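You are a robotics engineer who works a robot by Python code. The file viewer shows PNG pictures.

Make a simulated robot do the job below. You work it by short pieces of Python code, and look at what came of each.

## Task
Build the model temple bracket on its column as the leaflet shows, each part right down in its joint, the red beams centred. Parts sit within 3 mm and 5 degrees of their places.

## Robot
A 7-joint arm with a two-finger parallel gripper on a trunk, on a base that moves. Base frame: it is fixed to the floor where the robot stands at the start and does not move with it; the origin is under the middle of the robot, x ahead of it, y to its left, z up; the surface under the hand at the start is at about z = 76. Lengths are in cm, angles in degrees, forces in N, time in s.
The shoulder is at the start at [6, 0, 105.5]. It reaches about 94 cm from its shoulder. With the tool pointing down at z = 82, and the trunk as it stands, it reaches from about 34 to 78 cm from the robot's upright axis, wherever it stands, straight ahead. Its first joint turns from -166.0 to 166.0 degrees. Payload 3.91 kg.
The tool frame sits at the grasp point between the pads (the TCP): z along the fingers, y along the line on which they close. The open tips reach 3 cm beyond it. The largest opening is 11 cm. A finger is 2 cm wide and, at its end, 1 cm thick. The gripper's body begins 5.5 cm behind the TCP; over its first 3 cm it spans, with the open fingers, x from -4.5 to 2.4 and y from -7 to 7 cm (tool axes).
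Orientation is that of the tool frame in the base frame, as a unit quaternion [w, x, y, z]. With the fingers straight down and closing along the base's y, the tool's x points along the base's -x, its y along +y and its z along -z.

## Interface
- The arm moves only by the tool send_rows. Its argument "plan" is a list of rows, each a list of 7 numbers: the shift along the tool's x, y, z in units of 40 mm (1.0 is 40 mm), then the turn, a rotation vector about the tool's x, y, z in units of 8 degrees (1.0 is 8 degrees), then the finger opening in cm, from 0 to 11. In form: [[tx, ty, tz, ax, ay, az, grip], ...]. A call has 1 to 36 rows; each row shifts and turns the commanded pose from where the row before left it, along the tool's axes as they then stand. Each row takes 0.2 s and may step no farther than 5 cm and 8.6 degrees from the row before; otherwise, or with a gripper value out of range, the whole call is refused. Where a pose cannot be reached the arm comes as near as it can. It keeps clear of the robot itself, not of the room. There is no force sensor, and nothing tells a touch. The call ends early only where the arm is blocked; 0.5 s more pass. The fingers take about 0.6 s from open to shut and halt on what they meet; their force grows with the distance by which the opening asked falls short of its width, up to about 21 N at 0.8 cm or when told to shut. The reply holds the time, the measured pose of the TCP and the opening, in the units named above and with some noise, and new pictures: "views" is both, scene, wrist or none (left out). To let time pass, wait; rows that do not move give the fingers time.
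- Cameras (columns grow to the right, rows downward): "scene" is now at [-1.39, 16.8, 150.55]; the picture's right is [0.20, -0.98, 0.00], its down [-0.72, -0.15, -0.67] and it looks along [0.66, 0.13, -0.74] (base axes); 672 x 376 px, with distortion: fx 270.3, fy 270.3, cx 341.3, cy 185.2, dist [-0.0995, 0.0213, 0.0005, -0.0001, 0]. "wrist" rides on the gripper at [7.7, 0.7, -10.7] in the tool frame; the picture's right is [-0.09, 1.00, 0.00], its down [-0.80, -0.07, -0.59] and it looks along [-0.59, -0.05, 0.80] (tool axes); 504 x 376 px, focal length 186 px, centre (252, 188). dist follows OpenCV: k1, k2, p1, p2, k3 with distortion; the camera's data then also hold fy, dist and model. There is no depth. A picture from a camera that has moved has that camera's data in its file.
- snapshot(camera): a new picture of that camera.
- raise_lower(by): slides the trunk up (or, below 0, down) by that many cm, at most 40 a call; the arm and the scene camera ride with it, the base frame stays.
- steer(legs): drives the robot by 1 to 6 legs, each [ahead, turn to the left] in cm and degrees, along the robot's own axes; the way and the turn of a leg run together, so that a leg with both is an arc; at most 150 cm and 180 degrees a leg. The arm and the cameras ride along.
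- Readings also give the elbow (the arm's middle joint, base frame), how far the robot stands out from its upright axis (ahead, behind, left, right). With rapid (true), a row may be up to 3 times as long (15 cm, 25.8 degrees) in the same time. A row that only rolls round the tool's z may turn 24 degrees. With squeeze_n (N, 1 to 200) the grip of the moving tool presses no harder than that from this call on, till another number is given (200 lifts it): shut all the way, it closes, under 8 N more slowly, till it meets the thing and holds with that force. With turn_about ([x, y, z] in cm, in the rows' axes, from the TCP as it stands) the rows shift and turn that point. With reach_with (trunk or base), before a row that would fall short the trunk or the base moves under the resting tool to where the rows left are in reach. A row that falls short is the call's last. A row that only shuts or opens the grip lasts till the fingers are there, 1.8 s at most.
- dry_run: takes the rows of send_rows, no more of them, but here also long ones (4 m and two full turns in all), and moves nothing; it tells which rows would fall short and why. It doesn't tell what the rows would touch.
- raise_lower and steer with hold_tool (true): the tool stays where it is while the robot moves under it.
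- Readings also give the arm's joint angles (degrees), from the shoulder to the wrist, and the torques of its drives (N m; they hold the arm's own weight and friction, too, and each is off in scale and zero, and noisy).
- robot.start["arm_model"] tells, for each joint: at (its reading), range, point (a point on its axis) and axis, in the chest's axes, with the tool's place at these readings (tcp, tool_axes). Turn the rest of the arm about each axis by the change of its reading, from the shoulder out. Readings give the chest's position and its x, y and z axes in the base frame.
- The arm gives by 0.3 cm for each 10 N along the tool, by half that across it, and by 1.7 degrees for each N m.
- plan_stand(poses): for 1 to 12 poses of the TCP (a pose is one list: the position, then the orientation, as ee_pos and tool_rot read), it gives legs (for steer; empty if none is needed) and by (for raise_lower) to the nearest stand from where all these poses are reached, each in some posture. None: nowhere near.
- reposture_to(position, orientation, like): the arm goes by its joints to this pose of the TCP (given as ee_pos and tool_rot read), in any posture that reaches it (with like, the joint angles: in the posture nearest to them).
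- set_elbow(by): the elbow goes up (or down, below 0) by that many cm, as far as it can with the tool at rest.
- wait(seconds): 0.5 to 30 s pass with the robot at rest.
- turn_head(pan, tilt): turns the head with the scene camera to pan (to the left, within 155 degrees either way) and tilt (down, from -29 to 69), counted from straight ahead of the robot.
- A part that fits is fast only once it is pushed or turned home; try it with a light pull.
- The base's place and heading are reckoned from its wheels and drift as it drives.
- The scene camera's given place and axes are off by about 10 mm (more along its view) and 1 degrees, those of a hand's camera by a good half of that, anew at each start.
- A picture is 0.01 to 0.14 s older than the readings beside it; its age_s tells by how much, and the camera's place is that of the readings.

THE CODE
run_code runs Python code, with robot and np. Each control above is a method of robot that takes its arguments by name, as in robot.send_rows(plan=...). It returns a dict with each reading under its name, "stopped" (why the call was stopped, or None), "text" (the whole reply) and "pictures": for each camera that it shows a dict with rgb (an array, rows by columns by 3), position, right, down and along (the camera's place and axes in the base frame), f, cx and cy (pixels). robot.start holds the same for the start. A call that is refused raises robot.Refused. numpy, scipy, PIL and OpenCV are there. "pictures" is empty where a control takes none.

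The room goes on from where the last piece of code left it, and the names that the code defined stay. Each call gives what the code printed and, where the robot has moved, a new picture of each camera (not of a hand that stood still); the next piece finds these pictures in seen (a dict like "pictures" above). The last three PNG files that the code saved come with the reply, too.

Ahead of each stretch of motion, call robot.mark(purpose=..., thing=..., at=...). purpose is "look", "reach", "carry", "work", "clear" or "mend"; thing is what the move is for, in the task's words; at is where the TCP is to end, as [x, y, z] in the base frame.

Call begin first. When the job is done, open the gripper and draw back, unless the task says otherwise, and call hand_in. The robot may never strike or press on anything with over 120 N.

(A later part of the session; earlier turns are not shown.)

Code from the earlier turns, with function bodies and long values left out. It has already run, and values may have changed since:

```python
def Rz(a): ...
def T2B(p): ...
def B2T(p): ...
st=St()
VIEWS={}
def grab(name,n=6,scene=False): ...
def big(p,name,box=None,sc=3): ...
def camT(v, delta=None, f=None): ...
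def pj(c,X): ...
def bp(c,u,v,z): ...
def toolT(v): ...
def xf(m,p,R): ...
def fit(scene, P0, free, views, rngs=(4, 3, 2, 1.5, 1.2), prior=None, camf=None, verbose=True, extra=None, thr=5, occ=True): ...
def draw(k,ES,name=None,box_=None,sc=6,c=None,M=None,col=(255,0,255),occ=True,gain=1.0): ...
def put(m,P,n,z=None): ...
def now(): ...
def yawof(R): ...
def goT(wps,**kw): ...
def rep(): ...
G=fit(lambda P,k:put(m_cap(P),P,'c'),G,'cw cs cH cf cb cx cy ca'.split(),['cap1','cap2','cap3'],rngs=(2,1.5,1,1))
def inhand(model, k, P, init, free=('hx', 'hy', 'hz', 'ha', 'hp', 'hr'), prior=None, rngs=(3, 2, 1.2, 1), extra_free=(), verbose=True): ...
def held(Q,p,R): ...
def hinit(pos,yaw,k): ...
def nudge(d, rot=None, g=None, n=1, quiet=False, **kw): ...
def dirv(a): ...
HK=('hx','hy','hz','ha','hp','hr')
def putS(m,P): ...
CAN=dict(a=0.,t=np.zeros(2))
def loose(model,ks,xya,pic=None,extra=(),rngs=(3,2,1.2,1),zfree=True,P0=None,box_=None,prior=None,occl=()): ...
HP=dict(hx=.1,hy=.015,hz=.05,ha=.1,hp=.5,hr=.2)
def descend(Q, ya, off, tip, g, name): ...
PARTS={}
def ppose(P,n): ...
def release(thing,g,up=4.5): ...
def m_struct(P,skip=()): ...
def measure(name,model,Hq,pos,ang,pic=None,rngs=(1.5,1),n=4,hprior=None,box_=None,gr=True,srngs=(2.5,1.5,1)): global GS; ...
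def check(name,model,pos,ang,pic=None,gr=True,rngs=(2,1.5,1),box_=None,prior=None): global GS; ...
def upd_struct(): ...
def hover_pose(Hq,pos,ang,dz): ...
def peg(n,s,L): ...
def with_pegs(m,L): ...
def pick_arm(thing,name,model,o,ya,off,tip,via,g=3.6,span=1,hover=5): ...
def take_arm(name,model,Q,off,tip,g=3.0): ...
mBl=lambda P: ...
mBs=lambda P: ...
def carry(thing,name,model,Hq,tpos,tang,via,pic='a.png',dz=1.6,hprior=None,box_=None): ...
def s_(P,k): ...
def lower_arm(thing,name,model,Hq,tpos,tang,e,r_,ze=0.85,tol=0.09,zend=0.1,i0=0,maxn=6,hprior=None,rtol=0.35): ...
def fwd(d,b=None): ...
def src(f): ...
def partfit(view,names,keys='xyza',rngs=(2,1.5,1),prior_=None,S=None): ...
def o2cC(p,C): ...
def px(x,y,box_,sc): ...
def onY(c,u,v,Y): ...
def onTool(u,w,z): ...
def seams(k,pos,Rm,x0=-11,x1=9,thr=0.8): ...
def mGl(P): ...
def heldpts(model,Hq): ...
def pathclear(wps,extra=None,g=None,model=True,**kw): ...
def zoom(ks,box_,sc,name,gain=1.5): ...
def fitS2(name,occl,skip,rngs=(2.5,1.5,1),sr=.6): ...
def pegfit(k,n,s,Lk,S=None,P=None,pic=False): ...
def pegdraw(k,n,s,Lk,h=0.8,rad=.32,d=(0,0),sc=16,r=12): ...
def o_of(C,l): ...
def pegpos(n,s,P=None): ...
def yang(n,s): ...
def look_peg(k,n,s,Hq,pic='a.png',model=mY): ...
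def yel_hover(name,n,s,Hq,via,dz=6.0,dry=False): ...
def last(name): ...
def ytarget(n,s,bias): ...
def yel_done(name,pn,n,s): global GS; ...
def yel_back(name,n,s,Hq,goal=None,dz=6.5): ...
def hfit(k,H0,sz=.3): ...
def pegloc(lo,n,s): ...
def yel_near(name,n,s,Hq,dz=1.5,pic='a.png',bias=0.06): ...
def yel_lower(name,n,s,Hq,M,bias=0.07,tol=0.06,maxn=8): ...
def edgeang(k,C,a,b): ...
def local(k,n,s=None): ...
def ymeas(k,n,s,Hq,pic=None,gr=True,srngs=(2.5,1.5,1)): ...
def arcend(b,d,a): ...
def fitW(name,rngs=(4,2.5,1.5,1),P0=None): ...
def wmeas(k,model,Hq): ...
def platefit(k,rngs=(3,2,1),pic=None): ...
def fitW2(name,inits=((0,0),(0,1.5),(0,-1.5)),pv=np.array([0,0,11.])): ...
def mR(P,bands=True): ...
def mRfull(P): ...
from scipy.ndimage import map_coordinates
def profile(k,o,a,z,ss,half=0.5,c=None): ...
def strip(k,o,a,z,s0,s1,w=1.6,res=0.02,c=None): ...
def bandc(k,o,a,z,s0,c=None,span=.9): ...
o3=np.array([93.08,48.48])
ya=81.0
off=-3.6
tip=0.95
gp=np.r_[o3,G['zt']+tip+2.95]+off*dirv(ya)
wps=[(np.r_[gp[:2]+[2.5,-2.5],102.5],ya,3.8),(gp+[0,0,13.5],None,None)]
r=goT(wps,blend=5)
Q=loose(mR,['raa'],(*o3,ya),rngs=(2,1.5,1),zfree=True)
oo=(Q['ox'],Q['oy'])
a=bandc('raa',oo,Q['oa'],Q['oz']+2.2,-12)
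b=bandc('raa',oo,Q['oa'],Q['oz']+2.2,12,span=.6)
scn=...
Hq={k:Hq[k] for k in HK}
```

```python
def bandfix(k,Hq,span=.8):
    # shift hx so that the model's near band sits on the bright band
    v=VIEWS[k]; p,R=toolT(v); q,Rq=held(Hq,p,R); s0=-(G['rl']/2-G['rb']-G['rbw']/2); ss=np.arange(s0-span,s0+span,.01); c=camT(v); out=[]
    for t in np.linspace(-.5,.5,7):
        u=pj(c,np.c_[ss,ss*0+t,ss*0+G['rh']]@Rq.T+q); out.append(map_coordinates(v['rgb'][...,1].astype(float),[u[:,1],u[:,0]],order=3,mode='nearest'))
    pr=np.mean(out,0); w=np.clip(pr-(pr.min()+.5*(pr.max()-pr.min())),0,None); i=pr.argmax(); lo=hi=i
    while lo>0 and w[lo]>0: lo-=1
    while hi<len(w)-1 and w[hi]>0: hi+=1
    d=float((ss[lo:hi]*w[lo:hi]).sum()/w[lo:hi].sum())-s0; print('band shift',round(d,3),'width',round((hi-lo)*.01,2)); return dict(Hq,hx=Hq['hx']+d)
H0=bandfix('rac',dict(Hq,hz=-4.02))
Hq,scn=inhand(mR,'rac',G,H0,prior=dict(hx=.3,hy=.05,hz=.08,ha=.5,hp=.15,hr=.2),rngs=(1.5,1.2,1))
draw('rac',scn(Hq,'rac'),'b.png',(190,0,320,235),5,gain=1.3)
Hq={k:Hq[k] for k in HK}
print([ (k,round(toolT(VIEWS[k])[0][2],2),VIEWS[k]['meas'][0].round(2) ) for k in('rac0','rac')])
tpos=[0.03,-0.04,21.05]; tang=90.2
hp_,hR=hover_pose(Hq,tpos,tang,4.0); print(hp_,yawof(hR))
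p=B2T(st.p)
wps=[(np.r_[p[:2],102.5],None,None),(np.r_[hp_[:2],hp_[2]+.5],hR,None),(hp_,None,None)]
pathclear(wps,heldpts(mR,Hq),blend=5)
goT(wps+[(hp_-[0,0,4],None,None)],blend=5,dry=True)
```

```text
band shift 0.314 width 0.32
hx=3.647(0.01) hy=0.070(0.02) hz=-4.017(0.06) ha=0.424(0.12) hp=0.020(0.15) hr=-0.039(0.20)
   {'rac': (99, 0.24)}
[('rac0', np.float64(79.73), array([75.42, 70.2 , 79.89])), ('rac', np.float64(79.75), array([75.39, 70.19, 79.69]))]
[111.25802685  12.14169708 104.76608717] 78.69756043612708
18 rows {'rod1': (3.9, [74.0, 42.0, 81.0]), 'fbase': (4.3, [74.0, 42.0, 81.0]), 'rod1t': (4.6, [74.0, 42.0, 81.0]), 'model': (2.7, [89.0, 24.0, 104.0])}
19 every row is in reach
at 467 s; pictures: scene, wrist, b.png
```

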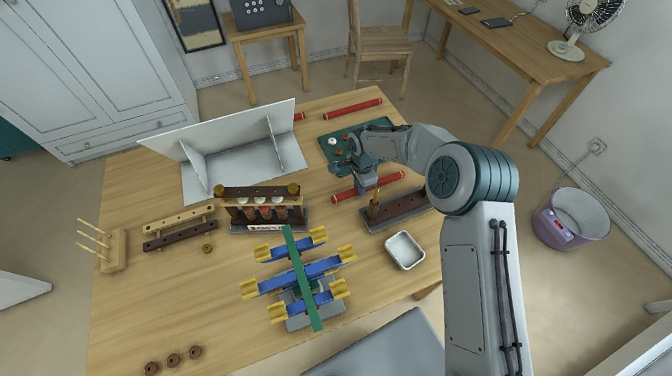

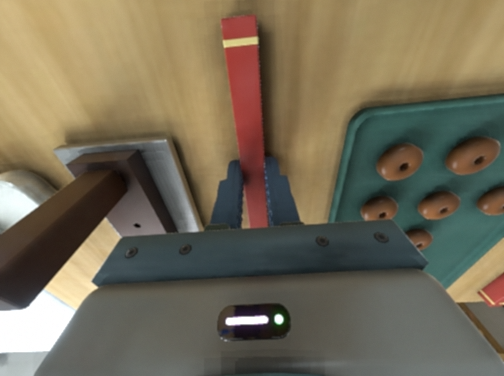

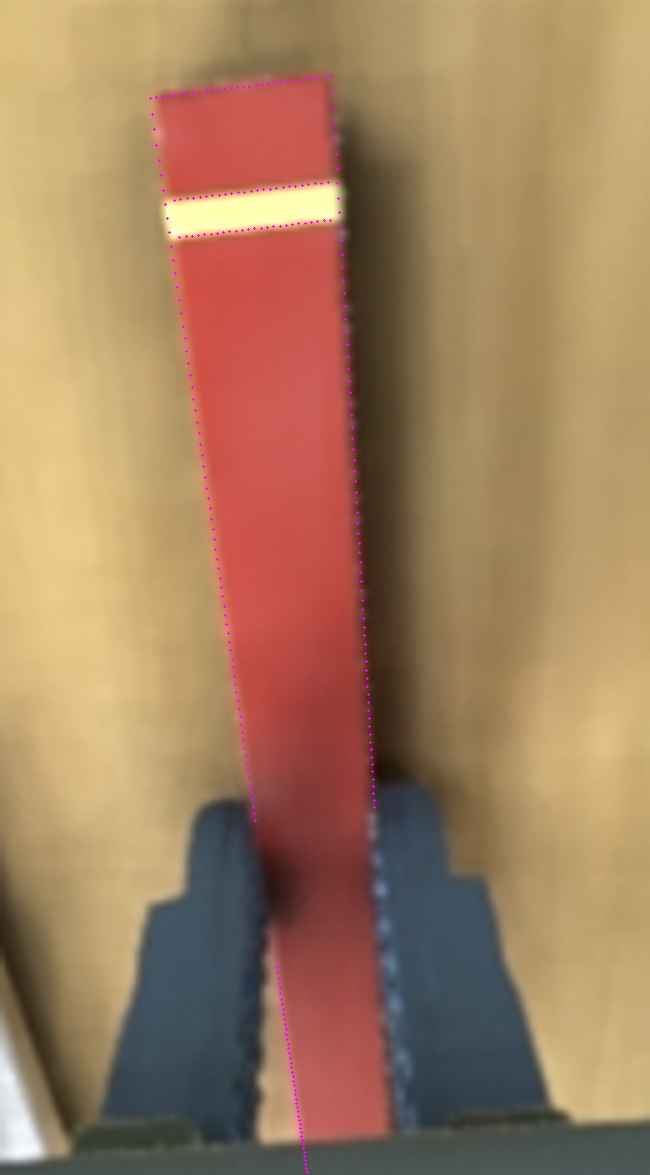

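```python
robot.mark(purpose='carry',thing='red beam',at=list(T2B(hp_-[0,0,4])))
wps=[(np.r_[p[:2],103.8],None,None),(np.r_[hp_[:2],hp_[2]+.3],hR,None),(hp_-[0,0,0.7],None,None)]
r=goT(wps,blend=5); assert not r['stopped']
grab('rah',scene=True)
Hq=bandfix('rah',Hq)
H2,e,r_=measure('rah',mR,Hq,tpos,tang,pic='a.png',gr=False)
big(VIEWS['rah_s'],'b.png',(220,200,400,345),7)
```

```text
t 470.8 T [111.29  12.07 104.22] yaw 78.43 tilt [-0.38  0.01] err [ 0.03 -0.07  0.15] grip 1.74 J [-72.9, 11.3, 39.1, 117.3, -9.0, 53.8, 123.4] tq [-0.61, -11.01, 0.34, -7.91, -0.17, 0.05, -0.05]
band shift 0.004 width 0.32
 hand [3.64, 0.05, -4.01, 0.32, 0.3, 0.03] 98 | col [111.92, 15.67, -12.22, 75.98, -0.49, -0.0, 0.0, 0.03, 0.83] 576 
   ERR [-0.01 -0.07  3.17] rot [ 0.22  0.47 -0.07] tq [-0.61, -11.01, 0.34, -7.91]
at 471 s; pictures: scene, wrist, a.png, b.png
```

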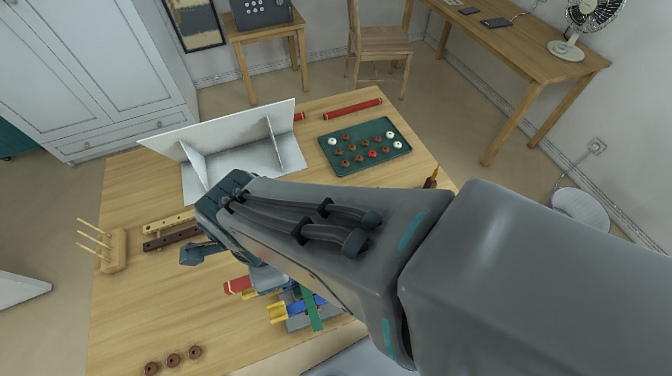

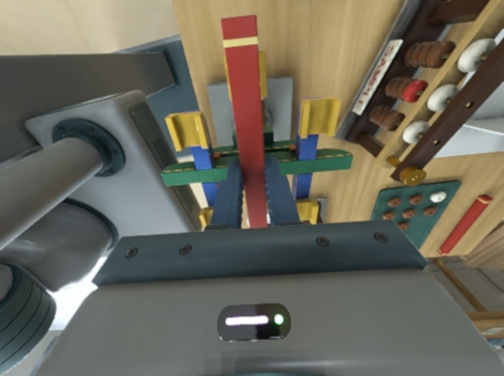

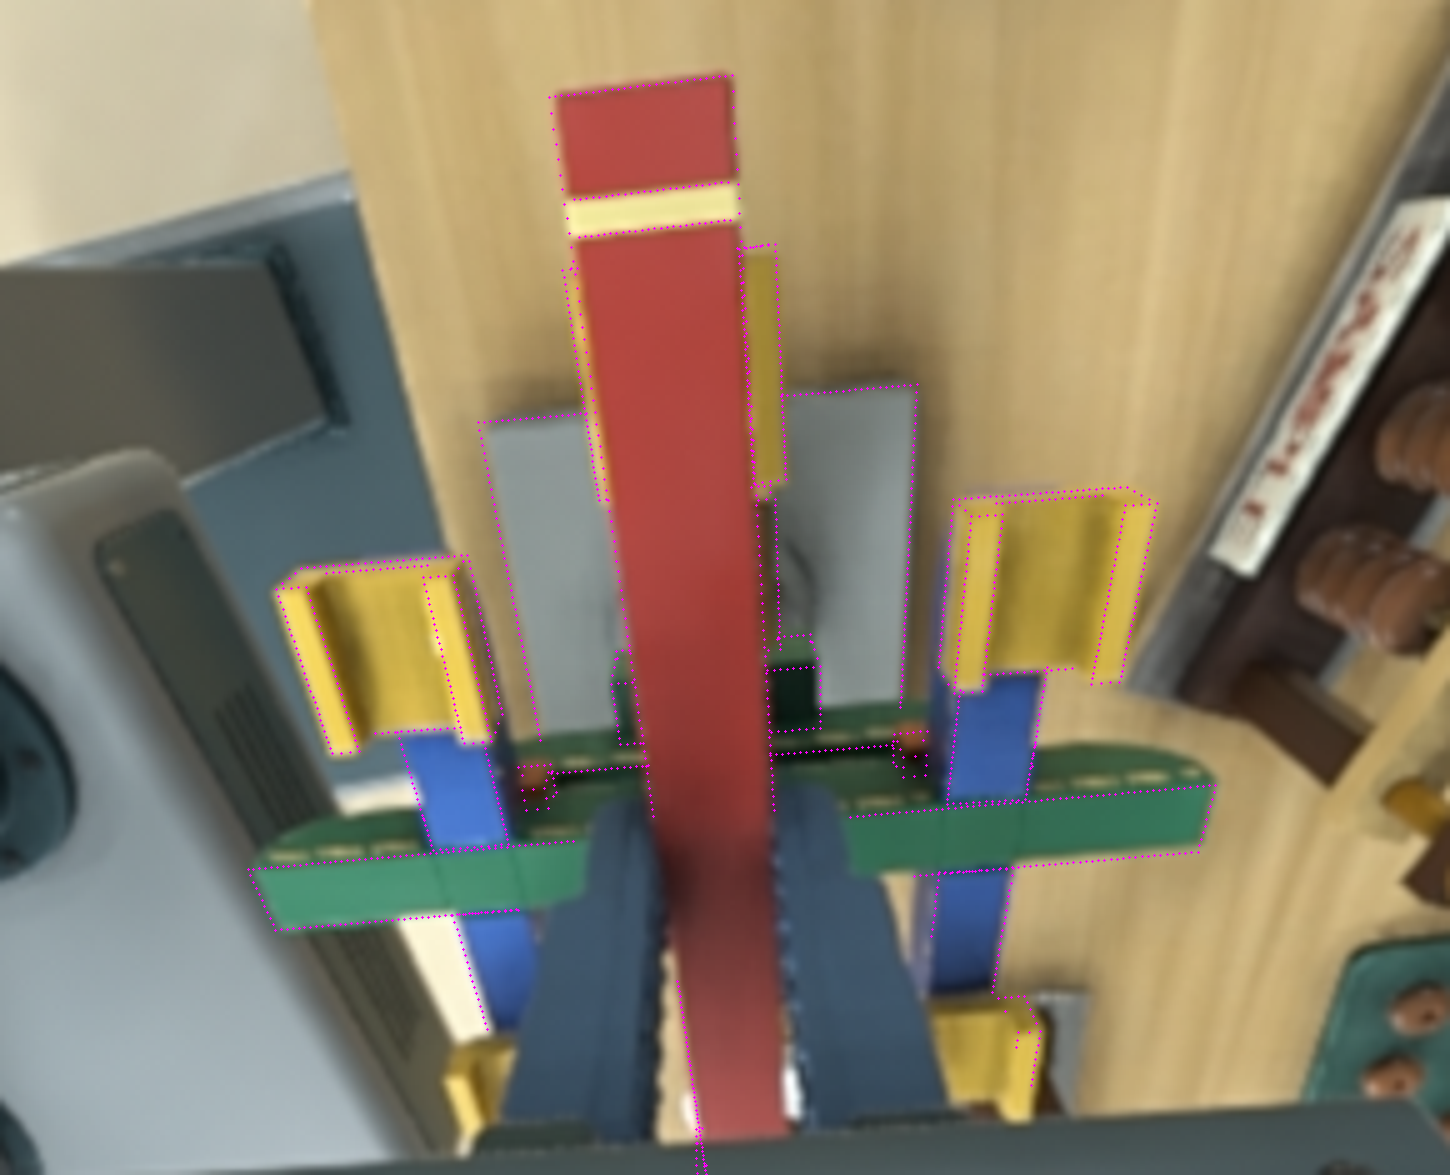

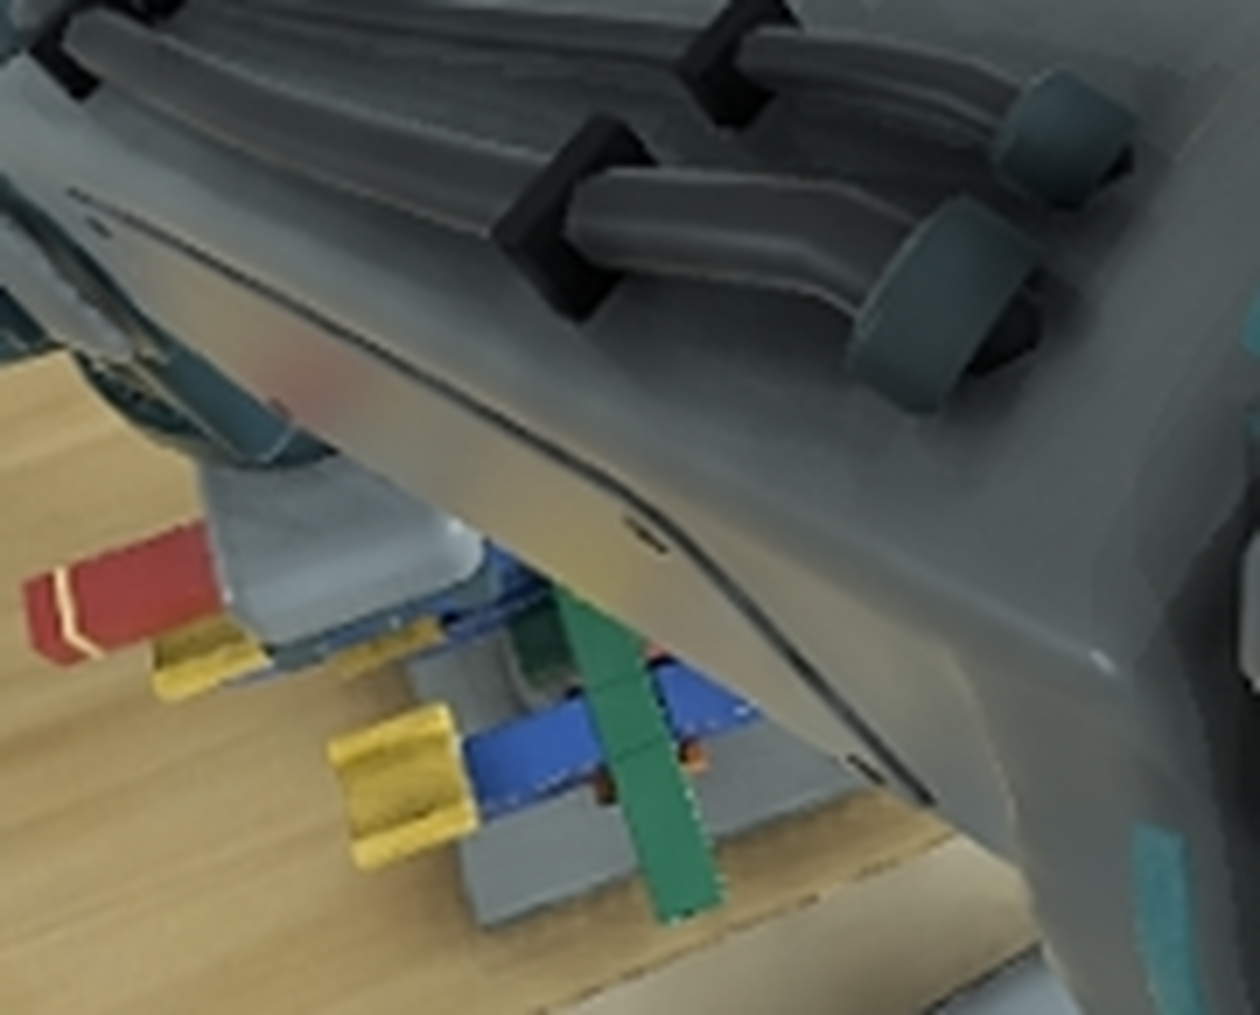

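```python
Hq=dict(H2,hz=-4.02,hp=0.2)
upd_struct()
ok,e,r_=lower_arm('red beam','ral',mR,Hq,tpos,tang,e,r_,ze=0.95,zend=0.15,hprior=HP)
print(ok); k=[k for k in VIEWS if k.startswith('ral')][-1]
H2,e,r_=measure(k,mR,Hq,tpos,tang,pic='a.png',gr=False,hprior=HP)
```

```text
hand [3.63, 0.05, -4.0, 0.3, 0.52, 0.07] 98 | col [111.97, 15.66, -11.92, 75.99, -0.56, -0.1, 0.01, 0.02, 0.56] 662 
   ERR [-0.01  0.05  1.19] rot [ 0.02  0.54 -0.11] tq [-0.89, -11.39, 0.91, -7.33]
   tilt [-1.4 -0.4] 600
 hand [3.63, 0.05, -4.0, 0.29, 0.5, 0.06] 98 | col [111.96, 15.61, -11.63, 75.99, -0.69, -0.09, 0.02, 0.01, 0.31] 686 
   ERR [-0.06  0.02  0.59] rot [ 0.17  0.51 -0.14] tq [-1.36, -10.72, 0.51, -7.5]
   tilt [-1.4 -0.5] 628
 hand [3.63, 0.05, -4.0, 0.27, 0.52, 0.05] 98 | col [111.99, 15.74, -11.71, 75.92, -0.7, -0.16, 0.01, 0.0, 0.34] 711 
   ERR [0.02 0.02 0.11] rot [ 0.21  0.47 -0.2 ] tq [-1.2, -11.89, 0.73, -7.34]
   tilt [-1.4 -0.5] 693
True
 hand [3.63, 0.05, -4.0, 0.27, 0.52, 0.05] 98 | col [111.99, 15.74, -11.71, 75.92, -0.7, -0.16, 0.01, 0.0, 0.34] 711 
   ERR [0.02 0.02 0.11] rot [ 0.21  0.47 -0.2 ] tq [-1.2, -11.89, 0.73, -7.34]
at 473 s; pictures: scene, wrist, a.png
```

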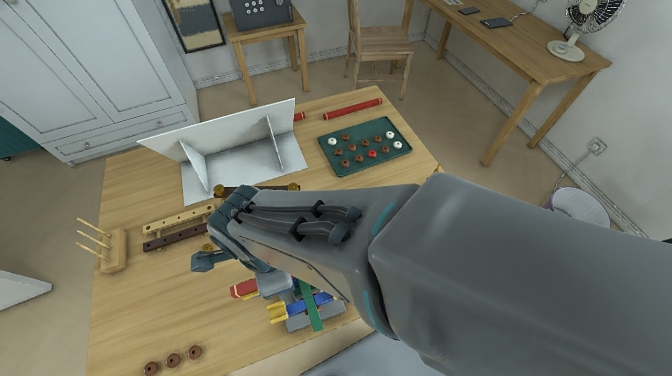

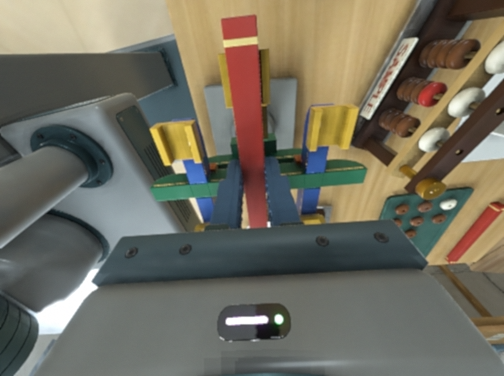

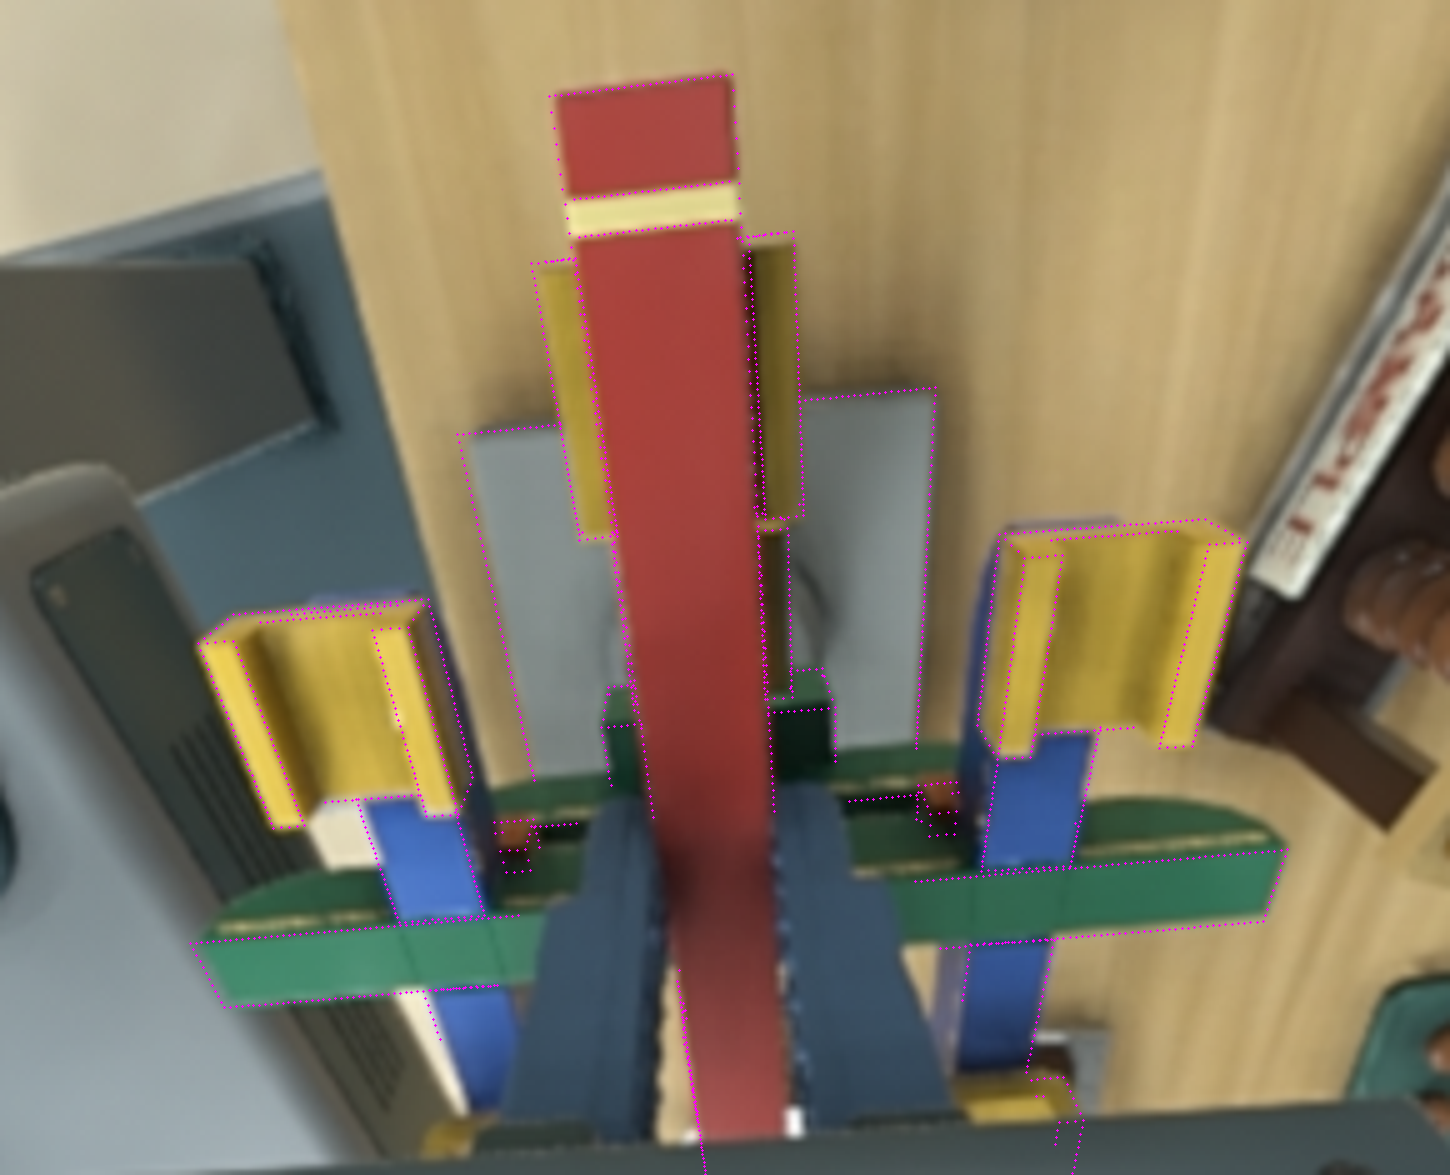

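```python
grab('raw',n=10)
H2,e,r_=measure('raw',mR,Hq,tpos,tang,gr=False,hprior=HP)
S=VIEWS['raw']['S']; occ=VIEWS['raw']['occ']
draw('raw',(putS(m_struct(S),S)[0],putS(m_struct(S),S)[1]+list(occ)),'a.png',(195,35,305,165),9,gain=1.2,M=fit.M)
zoom(['raw'],(195,35,305,165),9,'b.png',gain=1.2)
for k in ['rah','ral1','ral2','ral3','raw']: platefit(k)
```

```text
hand [3.63, 0.05, -4.0, 0.27, 0.53, 0.05] 98 | col [111.99, 15.74, -11.8, 75.93, -0.64, -0.17, 0.01, 0.0, 0.39] 705 
   ERR [0.01 0.02 0.1 ] rot [ 0.14  0.48 -0.16] tq [-1.2, -11.89, 0.73, -7.34]
rah {'px': (111.89, 0.02), 'py': (15.61, 0.04), 'pa': (-12.12, 0.25), 'zt': (75.77, 0.07)} 82
ral1 {'px': (111.96, 0.02), 'py': (15.62, 0.03), 'pa': (-12.07, 0.21), 'zt': (75.7, 0.07)} 86
ral2 {'px': (111.96, 0.02), 'py': (15.55, 0.04), 'pa': (-11.99, 0.23), 'zt': (75.71, 0.06)} 86
ral3 {'px': (112.02, 0.02), 'py': (15.73, 0.03), 'pa': (-12.07, 0.2), 'zt': (75.65, 0.06)} 85
raw {'px': (112.01, 0.02), 'py': (15.72, 0.03), 'pa': (-12.05, 0.2), 'zt': (75.65, 0.06)} 86
at 473 s; pictures: a.png, b.png
```

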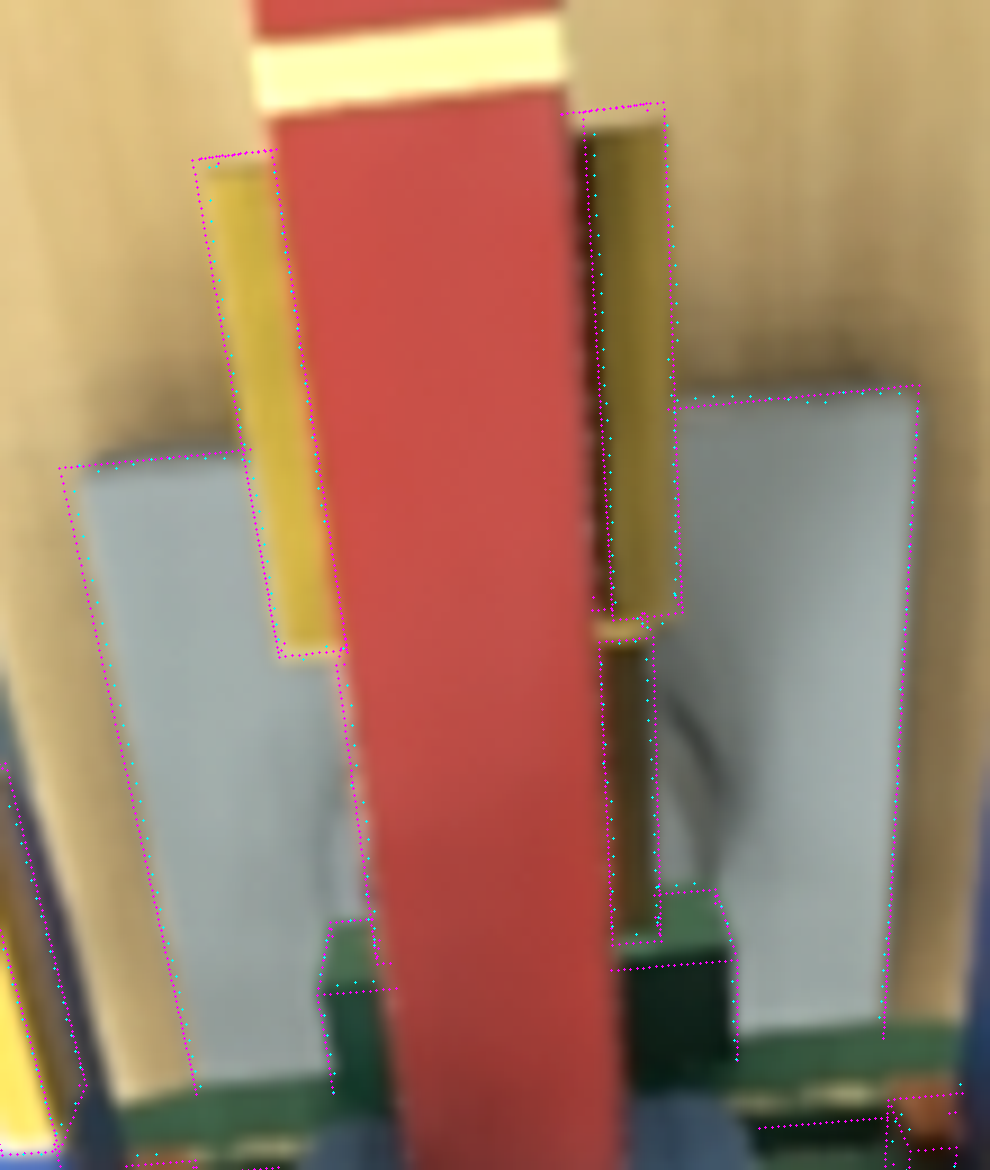

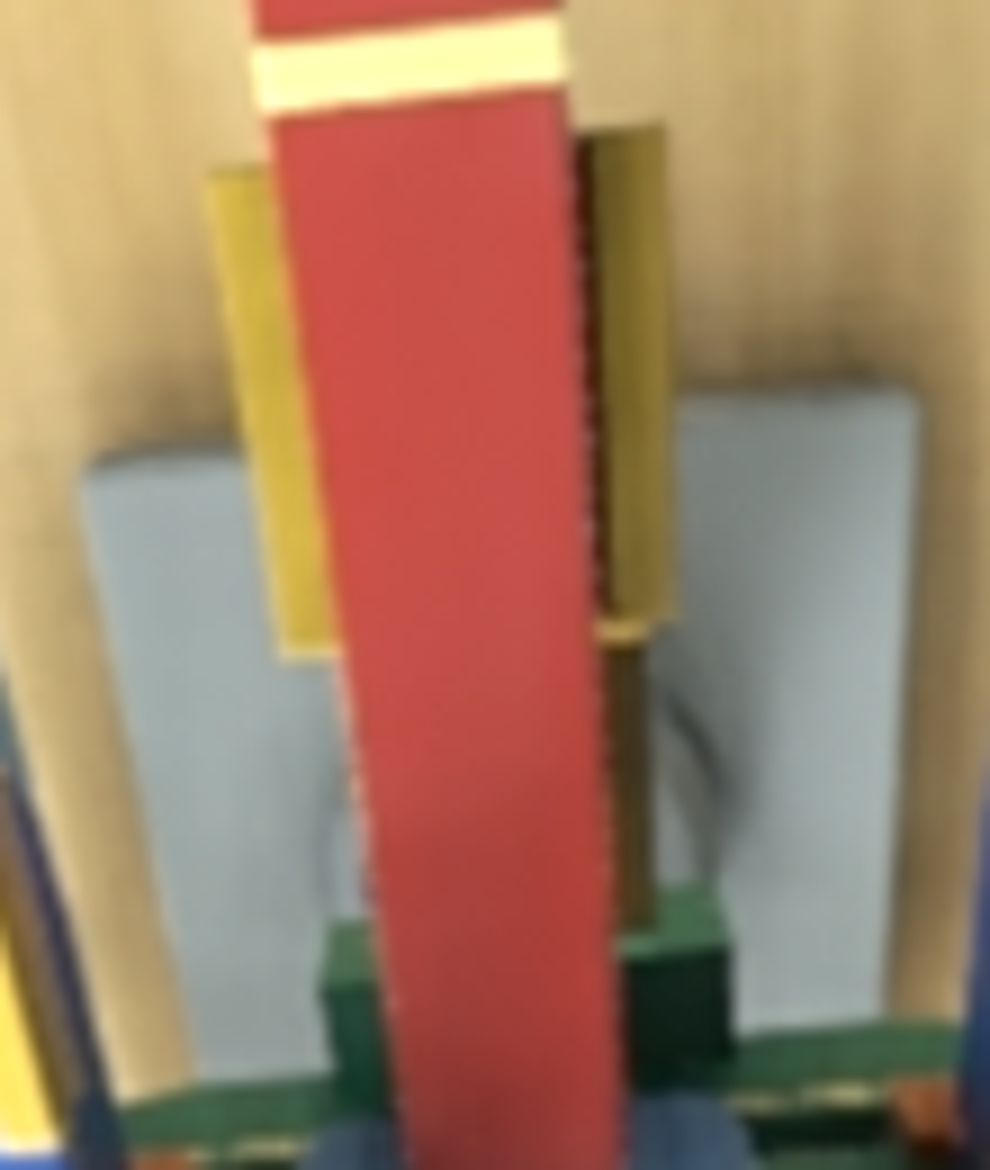

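```python
import io,contextlib
def quietly(f,*a,**k):
    with contextlib.redirect_stdout(io.StringIO()): return f(*a,**k)
def absfit(k,names,keys='xya',zfix=True):
    # places of parts against the plate alone, the tool's reported tilt taken as it is
    P=quietly(platefit,k); S=dict(P,wx=0.,wy=0.,wa=0.); out={}
    wa=VIEWS[k]['S']['pa']+VIEWS[k]['S']['wa']-P['pa']
    for n in PARTS:
        q=Rz(wa)@np.array([G[n+'_x'],G[n+'_y'],0]); S[n+'_x'],S[n+'_y'],S[n+'_a']=q[0],q[1],G[n+'_a']+wa
    for n in names:
        others=putS(m_struct(S,skip=(n,)),S)[1]+list(VIEWS[k].get('occ',()))
        def sp(Q,kk):
            a=putS(xf(PARTS[n](Q),*ppose(Q,n)),Q); return a[0],a[1]+others
        pr={n+'_x':.3,n+'_y':.3,n+'_z':.15,n+'_a':2}
        Q=fit(sp,dict(S),[n+'_'+x for x in keys],[k],rngs=(4,2.5,1.5,1),prior={n+'_'+x:pr[n+'_'+x] for x in keys},verbose=False)
        out[n]=[round(Q[n+'_'+x],2) for x in keys]+[len(fit.M[k]['ei'])]
    return P,out
for k in ['rah','ral1','ral2','raw']:
    P,out=absfit(k,['y3','y4','y6','g2','b3','b4','cap'],'xyza'); p,R=toolT(VIEWS[k]); q,Rq=held(H2,p,R)
    d=Rz(-P['pa'])@(q-[P['px'],P['py'],P['zt']]); print(k,'pa %.2f zt %.2f'%(P['pa'],P['zt']),'red',d.round(2),round(np.degrees(np.arctan2(Rq[1,0],Rq[0,0]))-P['pa'],2),'tilt',np.degrees(R[:2,2]).round(2)); print('   ',out)
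```

```text
rah pa -12.12 zt 75.77 red [ 0.05  0.04 24.44] 90.82 tilt [-0.38  0.01]
    {'y3': [0.16, -9.9, 19.98, 270.74, 76], 'y4': [6.03, -5.82, 20.0, 270.13, 108], 'y6': [-6.14, -6.02, 19.92, 268.92, 120], 'g2': [0.02, 0.04, 17.49, 181.4, 48], 'b3': [-5.99, -0.08, 17.41, 88.72, 34], 'b4': [6.0, 0.19, 17.4, 91.2, 36], 'cap': [0.01, 0.02, 10.95, 0.93, 30]}
ral1 pa -12.07 zt 75.70 red [-1.000e-02  1.400e-01  2.253e+01] 90.77 tilt [-0.27 -0.04]
    {'y3': [0.13, -10.22, 19.89, 271.67, 76], 'y4': [6.0, -5.83, 20.06, 269.93, 127], 'y6': [-6.17, -6.04, 20.01, 269.15, 138], 'g2': [-0.01, 0.04, 17.51, 181.46, 51], 'b3': [-6.04, -0.07, 17.42, 88.84, 38], 'b4': [5.97, 0.21, 17.39, 90.74, 34], 'cap': [-0.05, 0.02, 10.98, 1.56, 30]}
ral2 pa -11.99 zt 75.71 red [-0.06  0.12 21.92] 90.72 tilt [-0.26 -0.04]
    {'y3': [0.12, -10.23, 19.99, 271.12, 104], 'y4': [5.98, -5.82, 20.08, 270.12, 132], 'y6': [-6.16, -6.04, 20.07, 269.18, 141], 'g2': [-0.03, 0.08, 17.5, 181.37, 52], 'b3': [-6.03, -0.05, 17.44, 88.59, 39], 'b4': [5.97, 0.21, 17.41, 90.45, 31], 'cap': [-0.04, 0.04, 10.98, 1.19, 33]}
raw pa -12.05 zt 75.65 red [-1.000e-02  7.000e-02  2.143e+01] 90.69 tilt [-0.16  0.01]
    {'y3': [0.16, -9.95, 19.65, 270.23, 105], 'y4': [5.94, -5.88, 20.1, 269.97, 132], 'y6': [-6.19, -6.09, 20.06, 268.98, 142], 'g2': [-0.04, 0.03, 17.51, 181.4, 53], 'b3': [-6.06, -0.09, 17.44, 88.71, 40], 'b4': [5.96, 0.17, 17.41, 90.45, 32], 'cap': [-0.04, -0.01, 10.96, 0.87, 28]}
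at 473 s; pictures: none, as the robot has not moved
```

```python
def twist(a,Hq,shift=(0,0,0),n=2):
    p,R=now(); c=held(Hq,p,R)[0]; d=(Rz(a)-np.eye(3))@(p-c); d[2]=0
    nudge(d+np.array(shift),rot=[0,0,a],n=n,quiet=True)
def report(k,Hq,names=('y3','y4','y6','g2','b3','b4','cap'),tp=None,ta=None,gr=True):
    H2,e,r_=measure(k,mR,Hq,tp if tp is not None else tpos,ta or tang,hprior=HP,gr=gr,n=8,srngs=(4,2.5,1.5,1))
    P,out=absfit(k,names,'xyza'); p,R=toolT(VIEWS[k]); q,Rq=held(H2,p,R)
    d=Rz(-P['pa'])@(q-[P['px'],P['py'],P['zt']]); print(k,'plate %.2f %.2f pa %.2f zt %.2f'%(P['px'],P['py'],P['pa'],P['zt']),'red',d.round(2).tolist(),round(np.degrees(np.arctan2(Rq[1,0],Rq[0,0]))-P['pa'],2),'tilt',np.degrees(R[:2,2]).round(2)); print('   ',out)
    return H2,e,r_
robot.mark(purpose='work',thing='red beam',at=list(st.p))
twist(-1.6,Hq)
H2,e,r_=report('rat1',Hq)
```

```text
hand [3.62, 0.04, -3.99, 0.32, 0.73, 0.08] 97 | col [111.84, 15.86, -12.08, 75.66, -0.39, -0.44, 0.01, 0.04, 0.51] 592 
   ERR [ 0.06 -0.13  0.51] rot [-0.15  0.25 -1.09] tq [-1.28, -11.29, 0.4, -7.08]
rat1 plate 111.92 15.67 pa -12.03 zt 75.66 red [-0.05, 0.08, 21.56] 89.57 tilt [0.41 0.15]
    {'y3': [-0.06, -9.91, 19.87, 269.11, 119], 'y4': [5.98, -5.83, 20.15, 270.02, 133], 'y6': [-6.15, -6.04, 20.08, 269.15, 146], 'g2': [-0.02, 0.09, 17.55, 181.36, 52], 'b3': [-6.05, -0.02, 17.45, 88.79, 39], 'b4': [6.02, 0.23, 17.43, 90.51, 31], 'cap': [-0.01, 0.08, 10.96, 1.0, 29]}
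at 474 s; pictures: scene, wrist
```

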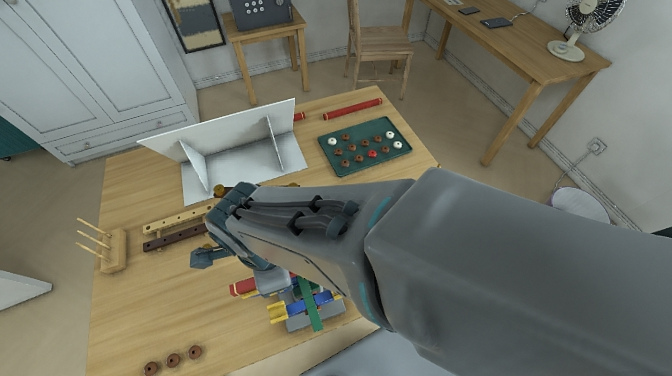

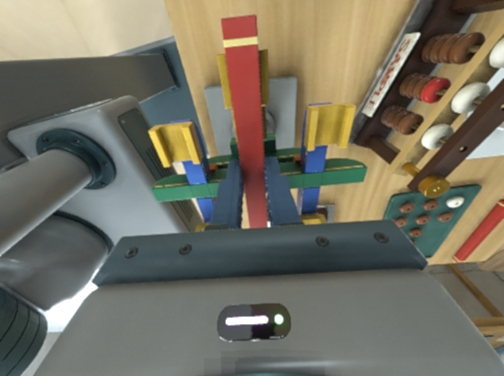

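```python
G.update(y3_y=-10.05); 
twist(-1.7,Hq,shift=(0.03,0,-0.03))
H2,e,r_=report('rat2',Hq)
```

```text
hand [3.63, 0.05, -4.0, 0.3, 0.61, 0.07] 98 | col [111.92, 15.64, -11.8, 75.8, -0.11, 0.23, -0.03, 0.03, 0.06] 613 
   ERR [-0.04  0.11  0.19] rot [-0.09 -0.05 -2.64] tq [-1.15, -11.39, 0.37, -7.59]
rat2 plate 111.89 15.44 pa -12.28 zt 75.62 red [-0.04, 0.31, 21.43] 88.1 tilt [0.03 0.38]
    {'y3': [0.19, -10.03, 19.77, 268.69, 80], 'y4': [5.84, -5.81, 20.13, 269.06, 135], 'y6': [-6.09, -5.93, 20.06, 267.38, 76], 'g2': [-0.05, 0.21, 17.52, 180.31, 52], 'b3': [-6.04, 0.18, 17.49, 87.8, 40], 'b4': [5.97, 0.24, 17.42, 89.85, 33], 'cap': [-0.04, 0.18, 10.97, -0.14, 29]}
at 475 s; pictures: scene, wrist
```

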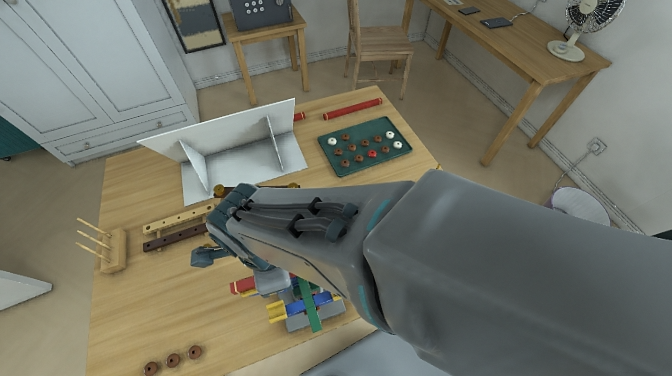

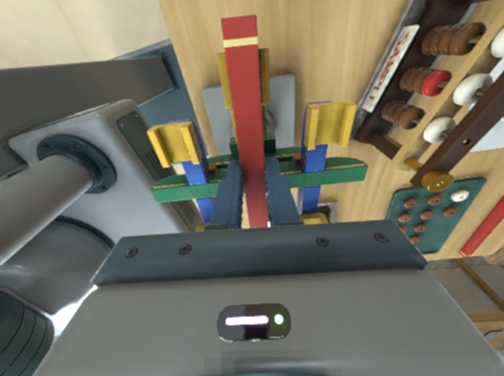

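```python
G.update(wa=0.1,y3_x=0.0)
twist(3.0,Hq,shift=(0.03,-0.03,0),n=3)
H2,e,r_=report('rat3',Hq)
zoom(['raw','rat1','rat2','rat3'],(210,40,280,120),5,'a.png',gain=1.3)
```

```text
hand [3.63, 0.05, -4.0, 0.27, 0.46, 0.05] 98 | col [111.92, 15.74, -11.78, 75.77, -0.12, 0.3, -0.03, 0.03, 0.07] 629 
   ERR [-0.01  0.05  0.3 ] rot [-0.12 -0.19  0.05] tq [-0.43, -11.87, 0.65, -7.65]
rat3 plate 111.88 15.67 pa -12.01 zt 75.61 red [0.05, 0.13, 21.51] 90.55 tilt [0.03 0.2 ]
    {'y3': [0.2, -9.92, 19.68, 270.13, 108], 'y4': [5.88, -5.95, 20.07, 268.73, 131], 'y6': [-5.98, -6.08, 20.24, 266.91, 86], 'g2': [-0.02, 0.08, 17.52, 180.05, 53], 'b3': [-6.02, 0.1, 17.46, 87.5, 40], 'b4': [6.01, 0.09, 17.41, 89.2, 34], 'cap': [-0.02, 0.05, 10.98, -0.04, 29]}
at 476 s; pictures: scene, wrist, a.png
```

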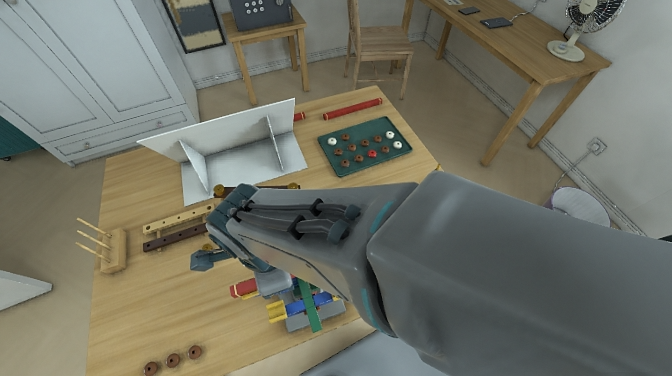

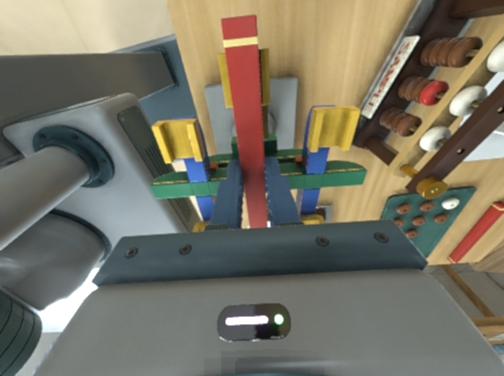

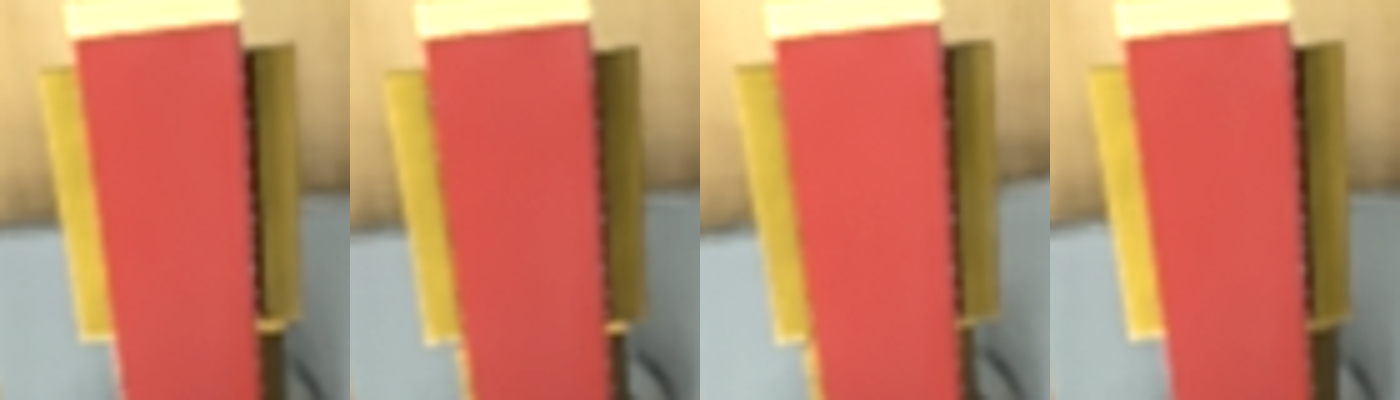

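```python
twist(-0.7,Hq,shift=(-0.05,-0.05,-0.2),n=2)
H2,e,r_=report('rat4',Hq)
```

```text
hand [3.63, 0.05, -4.0, 0.28, 0.48, 0.07] 98 | col [112.03, 15.66, -11.62, 75.97, -0.45, 0.2, -0.01, 0.02, -0.38] 689 
   ERR [0.01 0.04 0.01] rot [ 0.07 -0.02 -0.26] tq [-1.36, -11.31, 0.37, -7.51]
rat4 plate 112.02 15.65 pa -12.11 zt 75.75 red [0.04, 0.08, 21.28] 90.05 tilt [-0.02  0.07]
    {'y3': [0.06, -9.94, 19.98, 270.03, 124], 'y4': [5.87, -5.99, 20.1, 268.88, 134], 'y6': [-6.25, -6.04, 20.14, 267.09, 138], 'g2': [-0.02, 0.06, 17.52, 179.97, 50], 'b3': [-6.02, 0.07, 17.45, 87.48, 39], 'b4': [6.02, 0.06, 17.41, 89.19, 33], 'cap': [-0.01, 0.05, 10.95, -0.03, 28]}
at 477 s; pictures: scene, wrist
```

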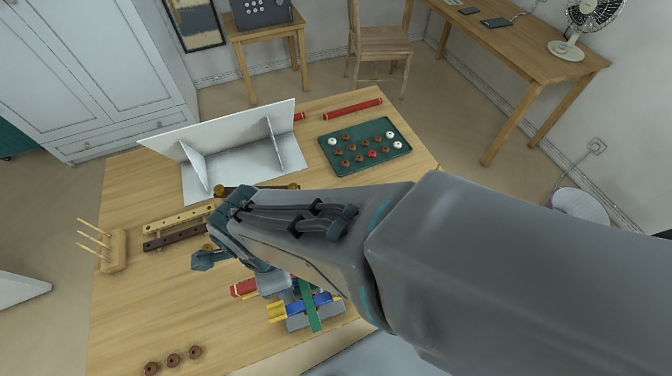

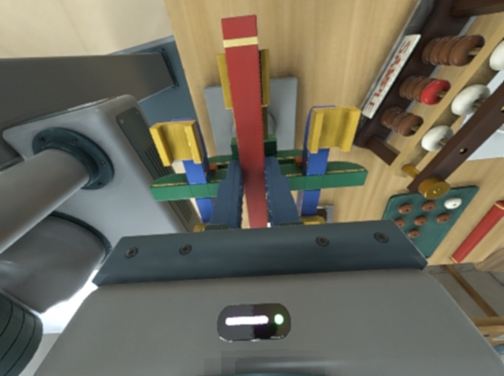

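```python
release('red beam',3.4,up=10.5)
grab('rak',n=8,scene=True)
G.update(wa=0.,wx=0.,wy=0.)
Qc=check('rak',mR,[0,0,21.05],90,pic='a.png',gr=False,box_=(170,20,340,235),rngs=(2,1.5,1))
c=camT(VIEWS['r0_s'])
def fl(x,y,z=0): return o2cC(bp(c,x/2-.25,y/2-.25,z),CAN).round(0).tolist()
for n,(x,y) in dict(ward_corner=(143,332),ward_r=(398,232),st_leg1=(507,208),st_leg2=(614,182),chair1=(708,180),chair2=(803,197),chair3=(692,152),desk1=(970,328),desk2=(1063,295),desk3=(877,120),wall1=(1180,362),wall2=(850,80),wall3=(400,178),door=(103,578)).items(): print(n,fl(x,y))
for n,(x,y) in dict(corner_nl=(752,171),front=(213,317),R1a=(648,234),R1b=(763,202),R2=(608,231)).items(): print(n,fl(x,y,75.7 if n[0]!='R' else 77))
```

```text
col [111.96, 15.69, -11.91, 75.84, -0.3, 0.13, -0.01, 0.0, -0.24] SITS {'ex': (0.02, 0.04), 'ey': (-0.05, 0.02), 'ez': (0.21, 0.12), 'ea': (-0.02, 0.07), 'er': (-0.64, 0.58), 'ep': (0.03, 0.97)} 166
ward_corner [-75.0, -122.0, 0.0]
ward_r [-88.0, -21.0, 0.0]
st_leg1 [-84.0, 25.0, 0.0]
st_leg2 [-82.0, 73.0, 0.0]
chair1 [-66.0, 112.0, 0.0]
chair2 [-40.0, 145.0, 0.0]
chair3 [-89.0, 114.0, 0.0]
desk1 [48.0, 164.0, 0.0]
desk2 [50.0, 213.0, 0.0]
desk3 [-80.0, 215.0, 0.0]
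wall1 [93.0, 231.0, 0.0]
wall2 [-120.0, 226.0, 0.0]
wall3 [-127.0, -16.0, 0.0]
door [22.0, -121.0, 0.0]
corner_nl [26.0, 75.0, 76.0]
front [23.0, -38.0, 76.0]
R1a [38.0, 45.0, 77.0]
R1b [38.0, 71.0, 77.0]
R2 [34.0, 38.0, 77.0]
at 479 s; pictures: scene, wrist, a.png
```

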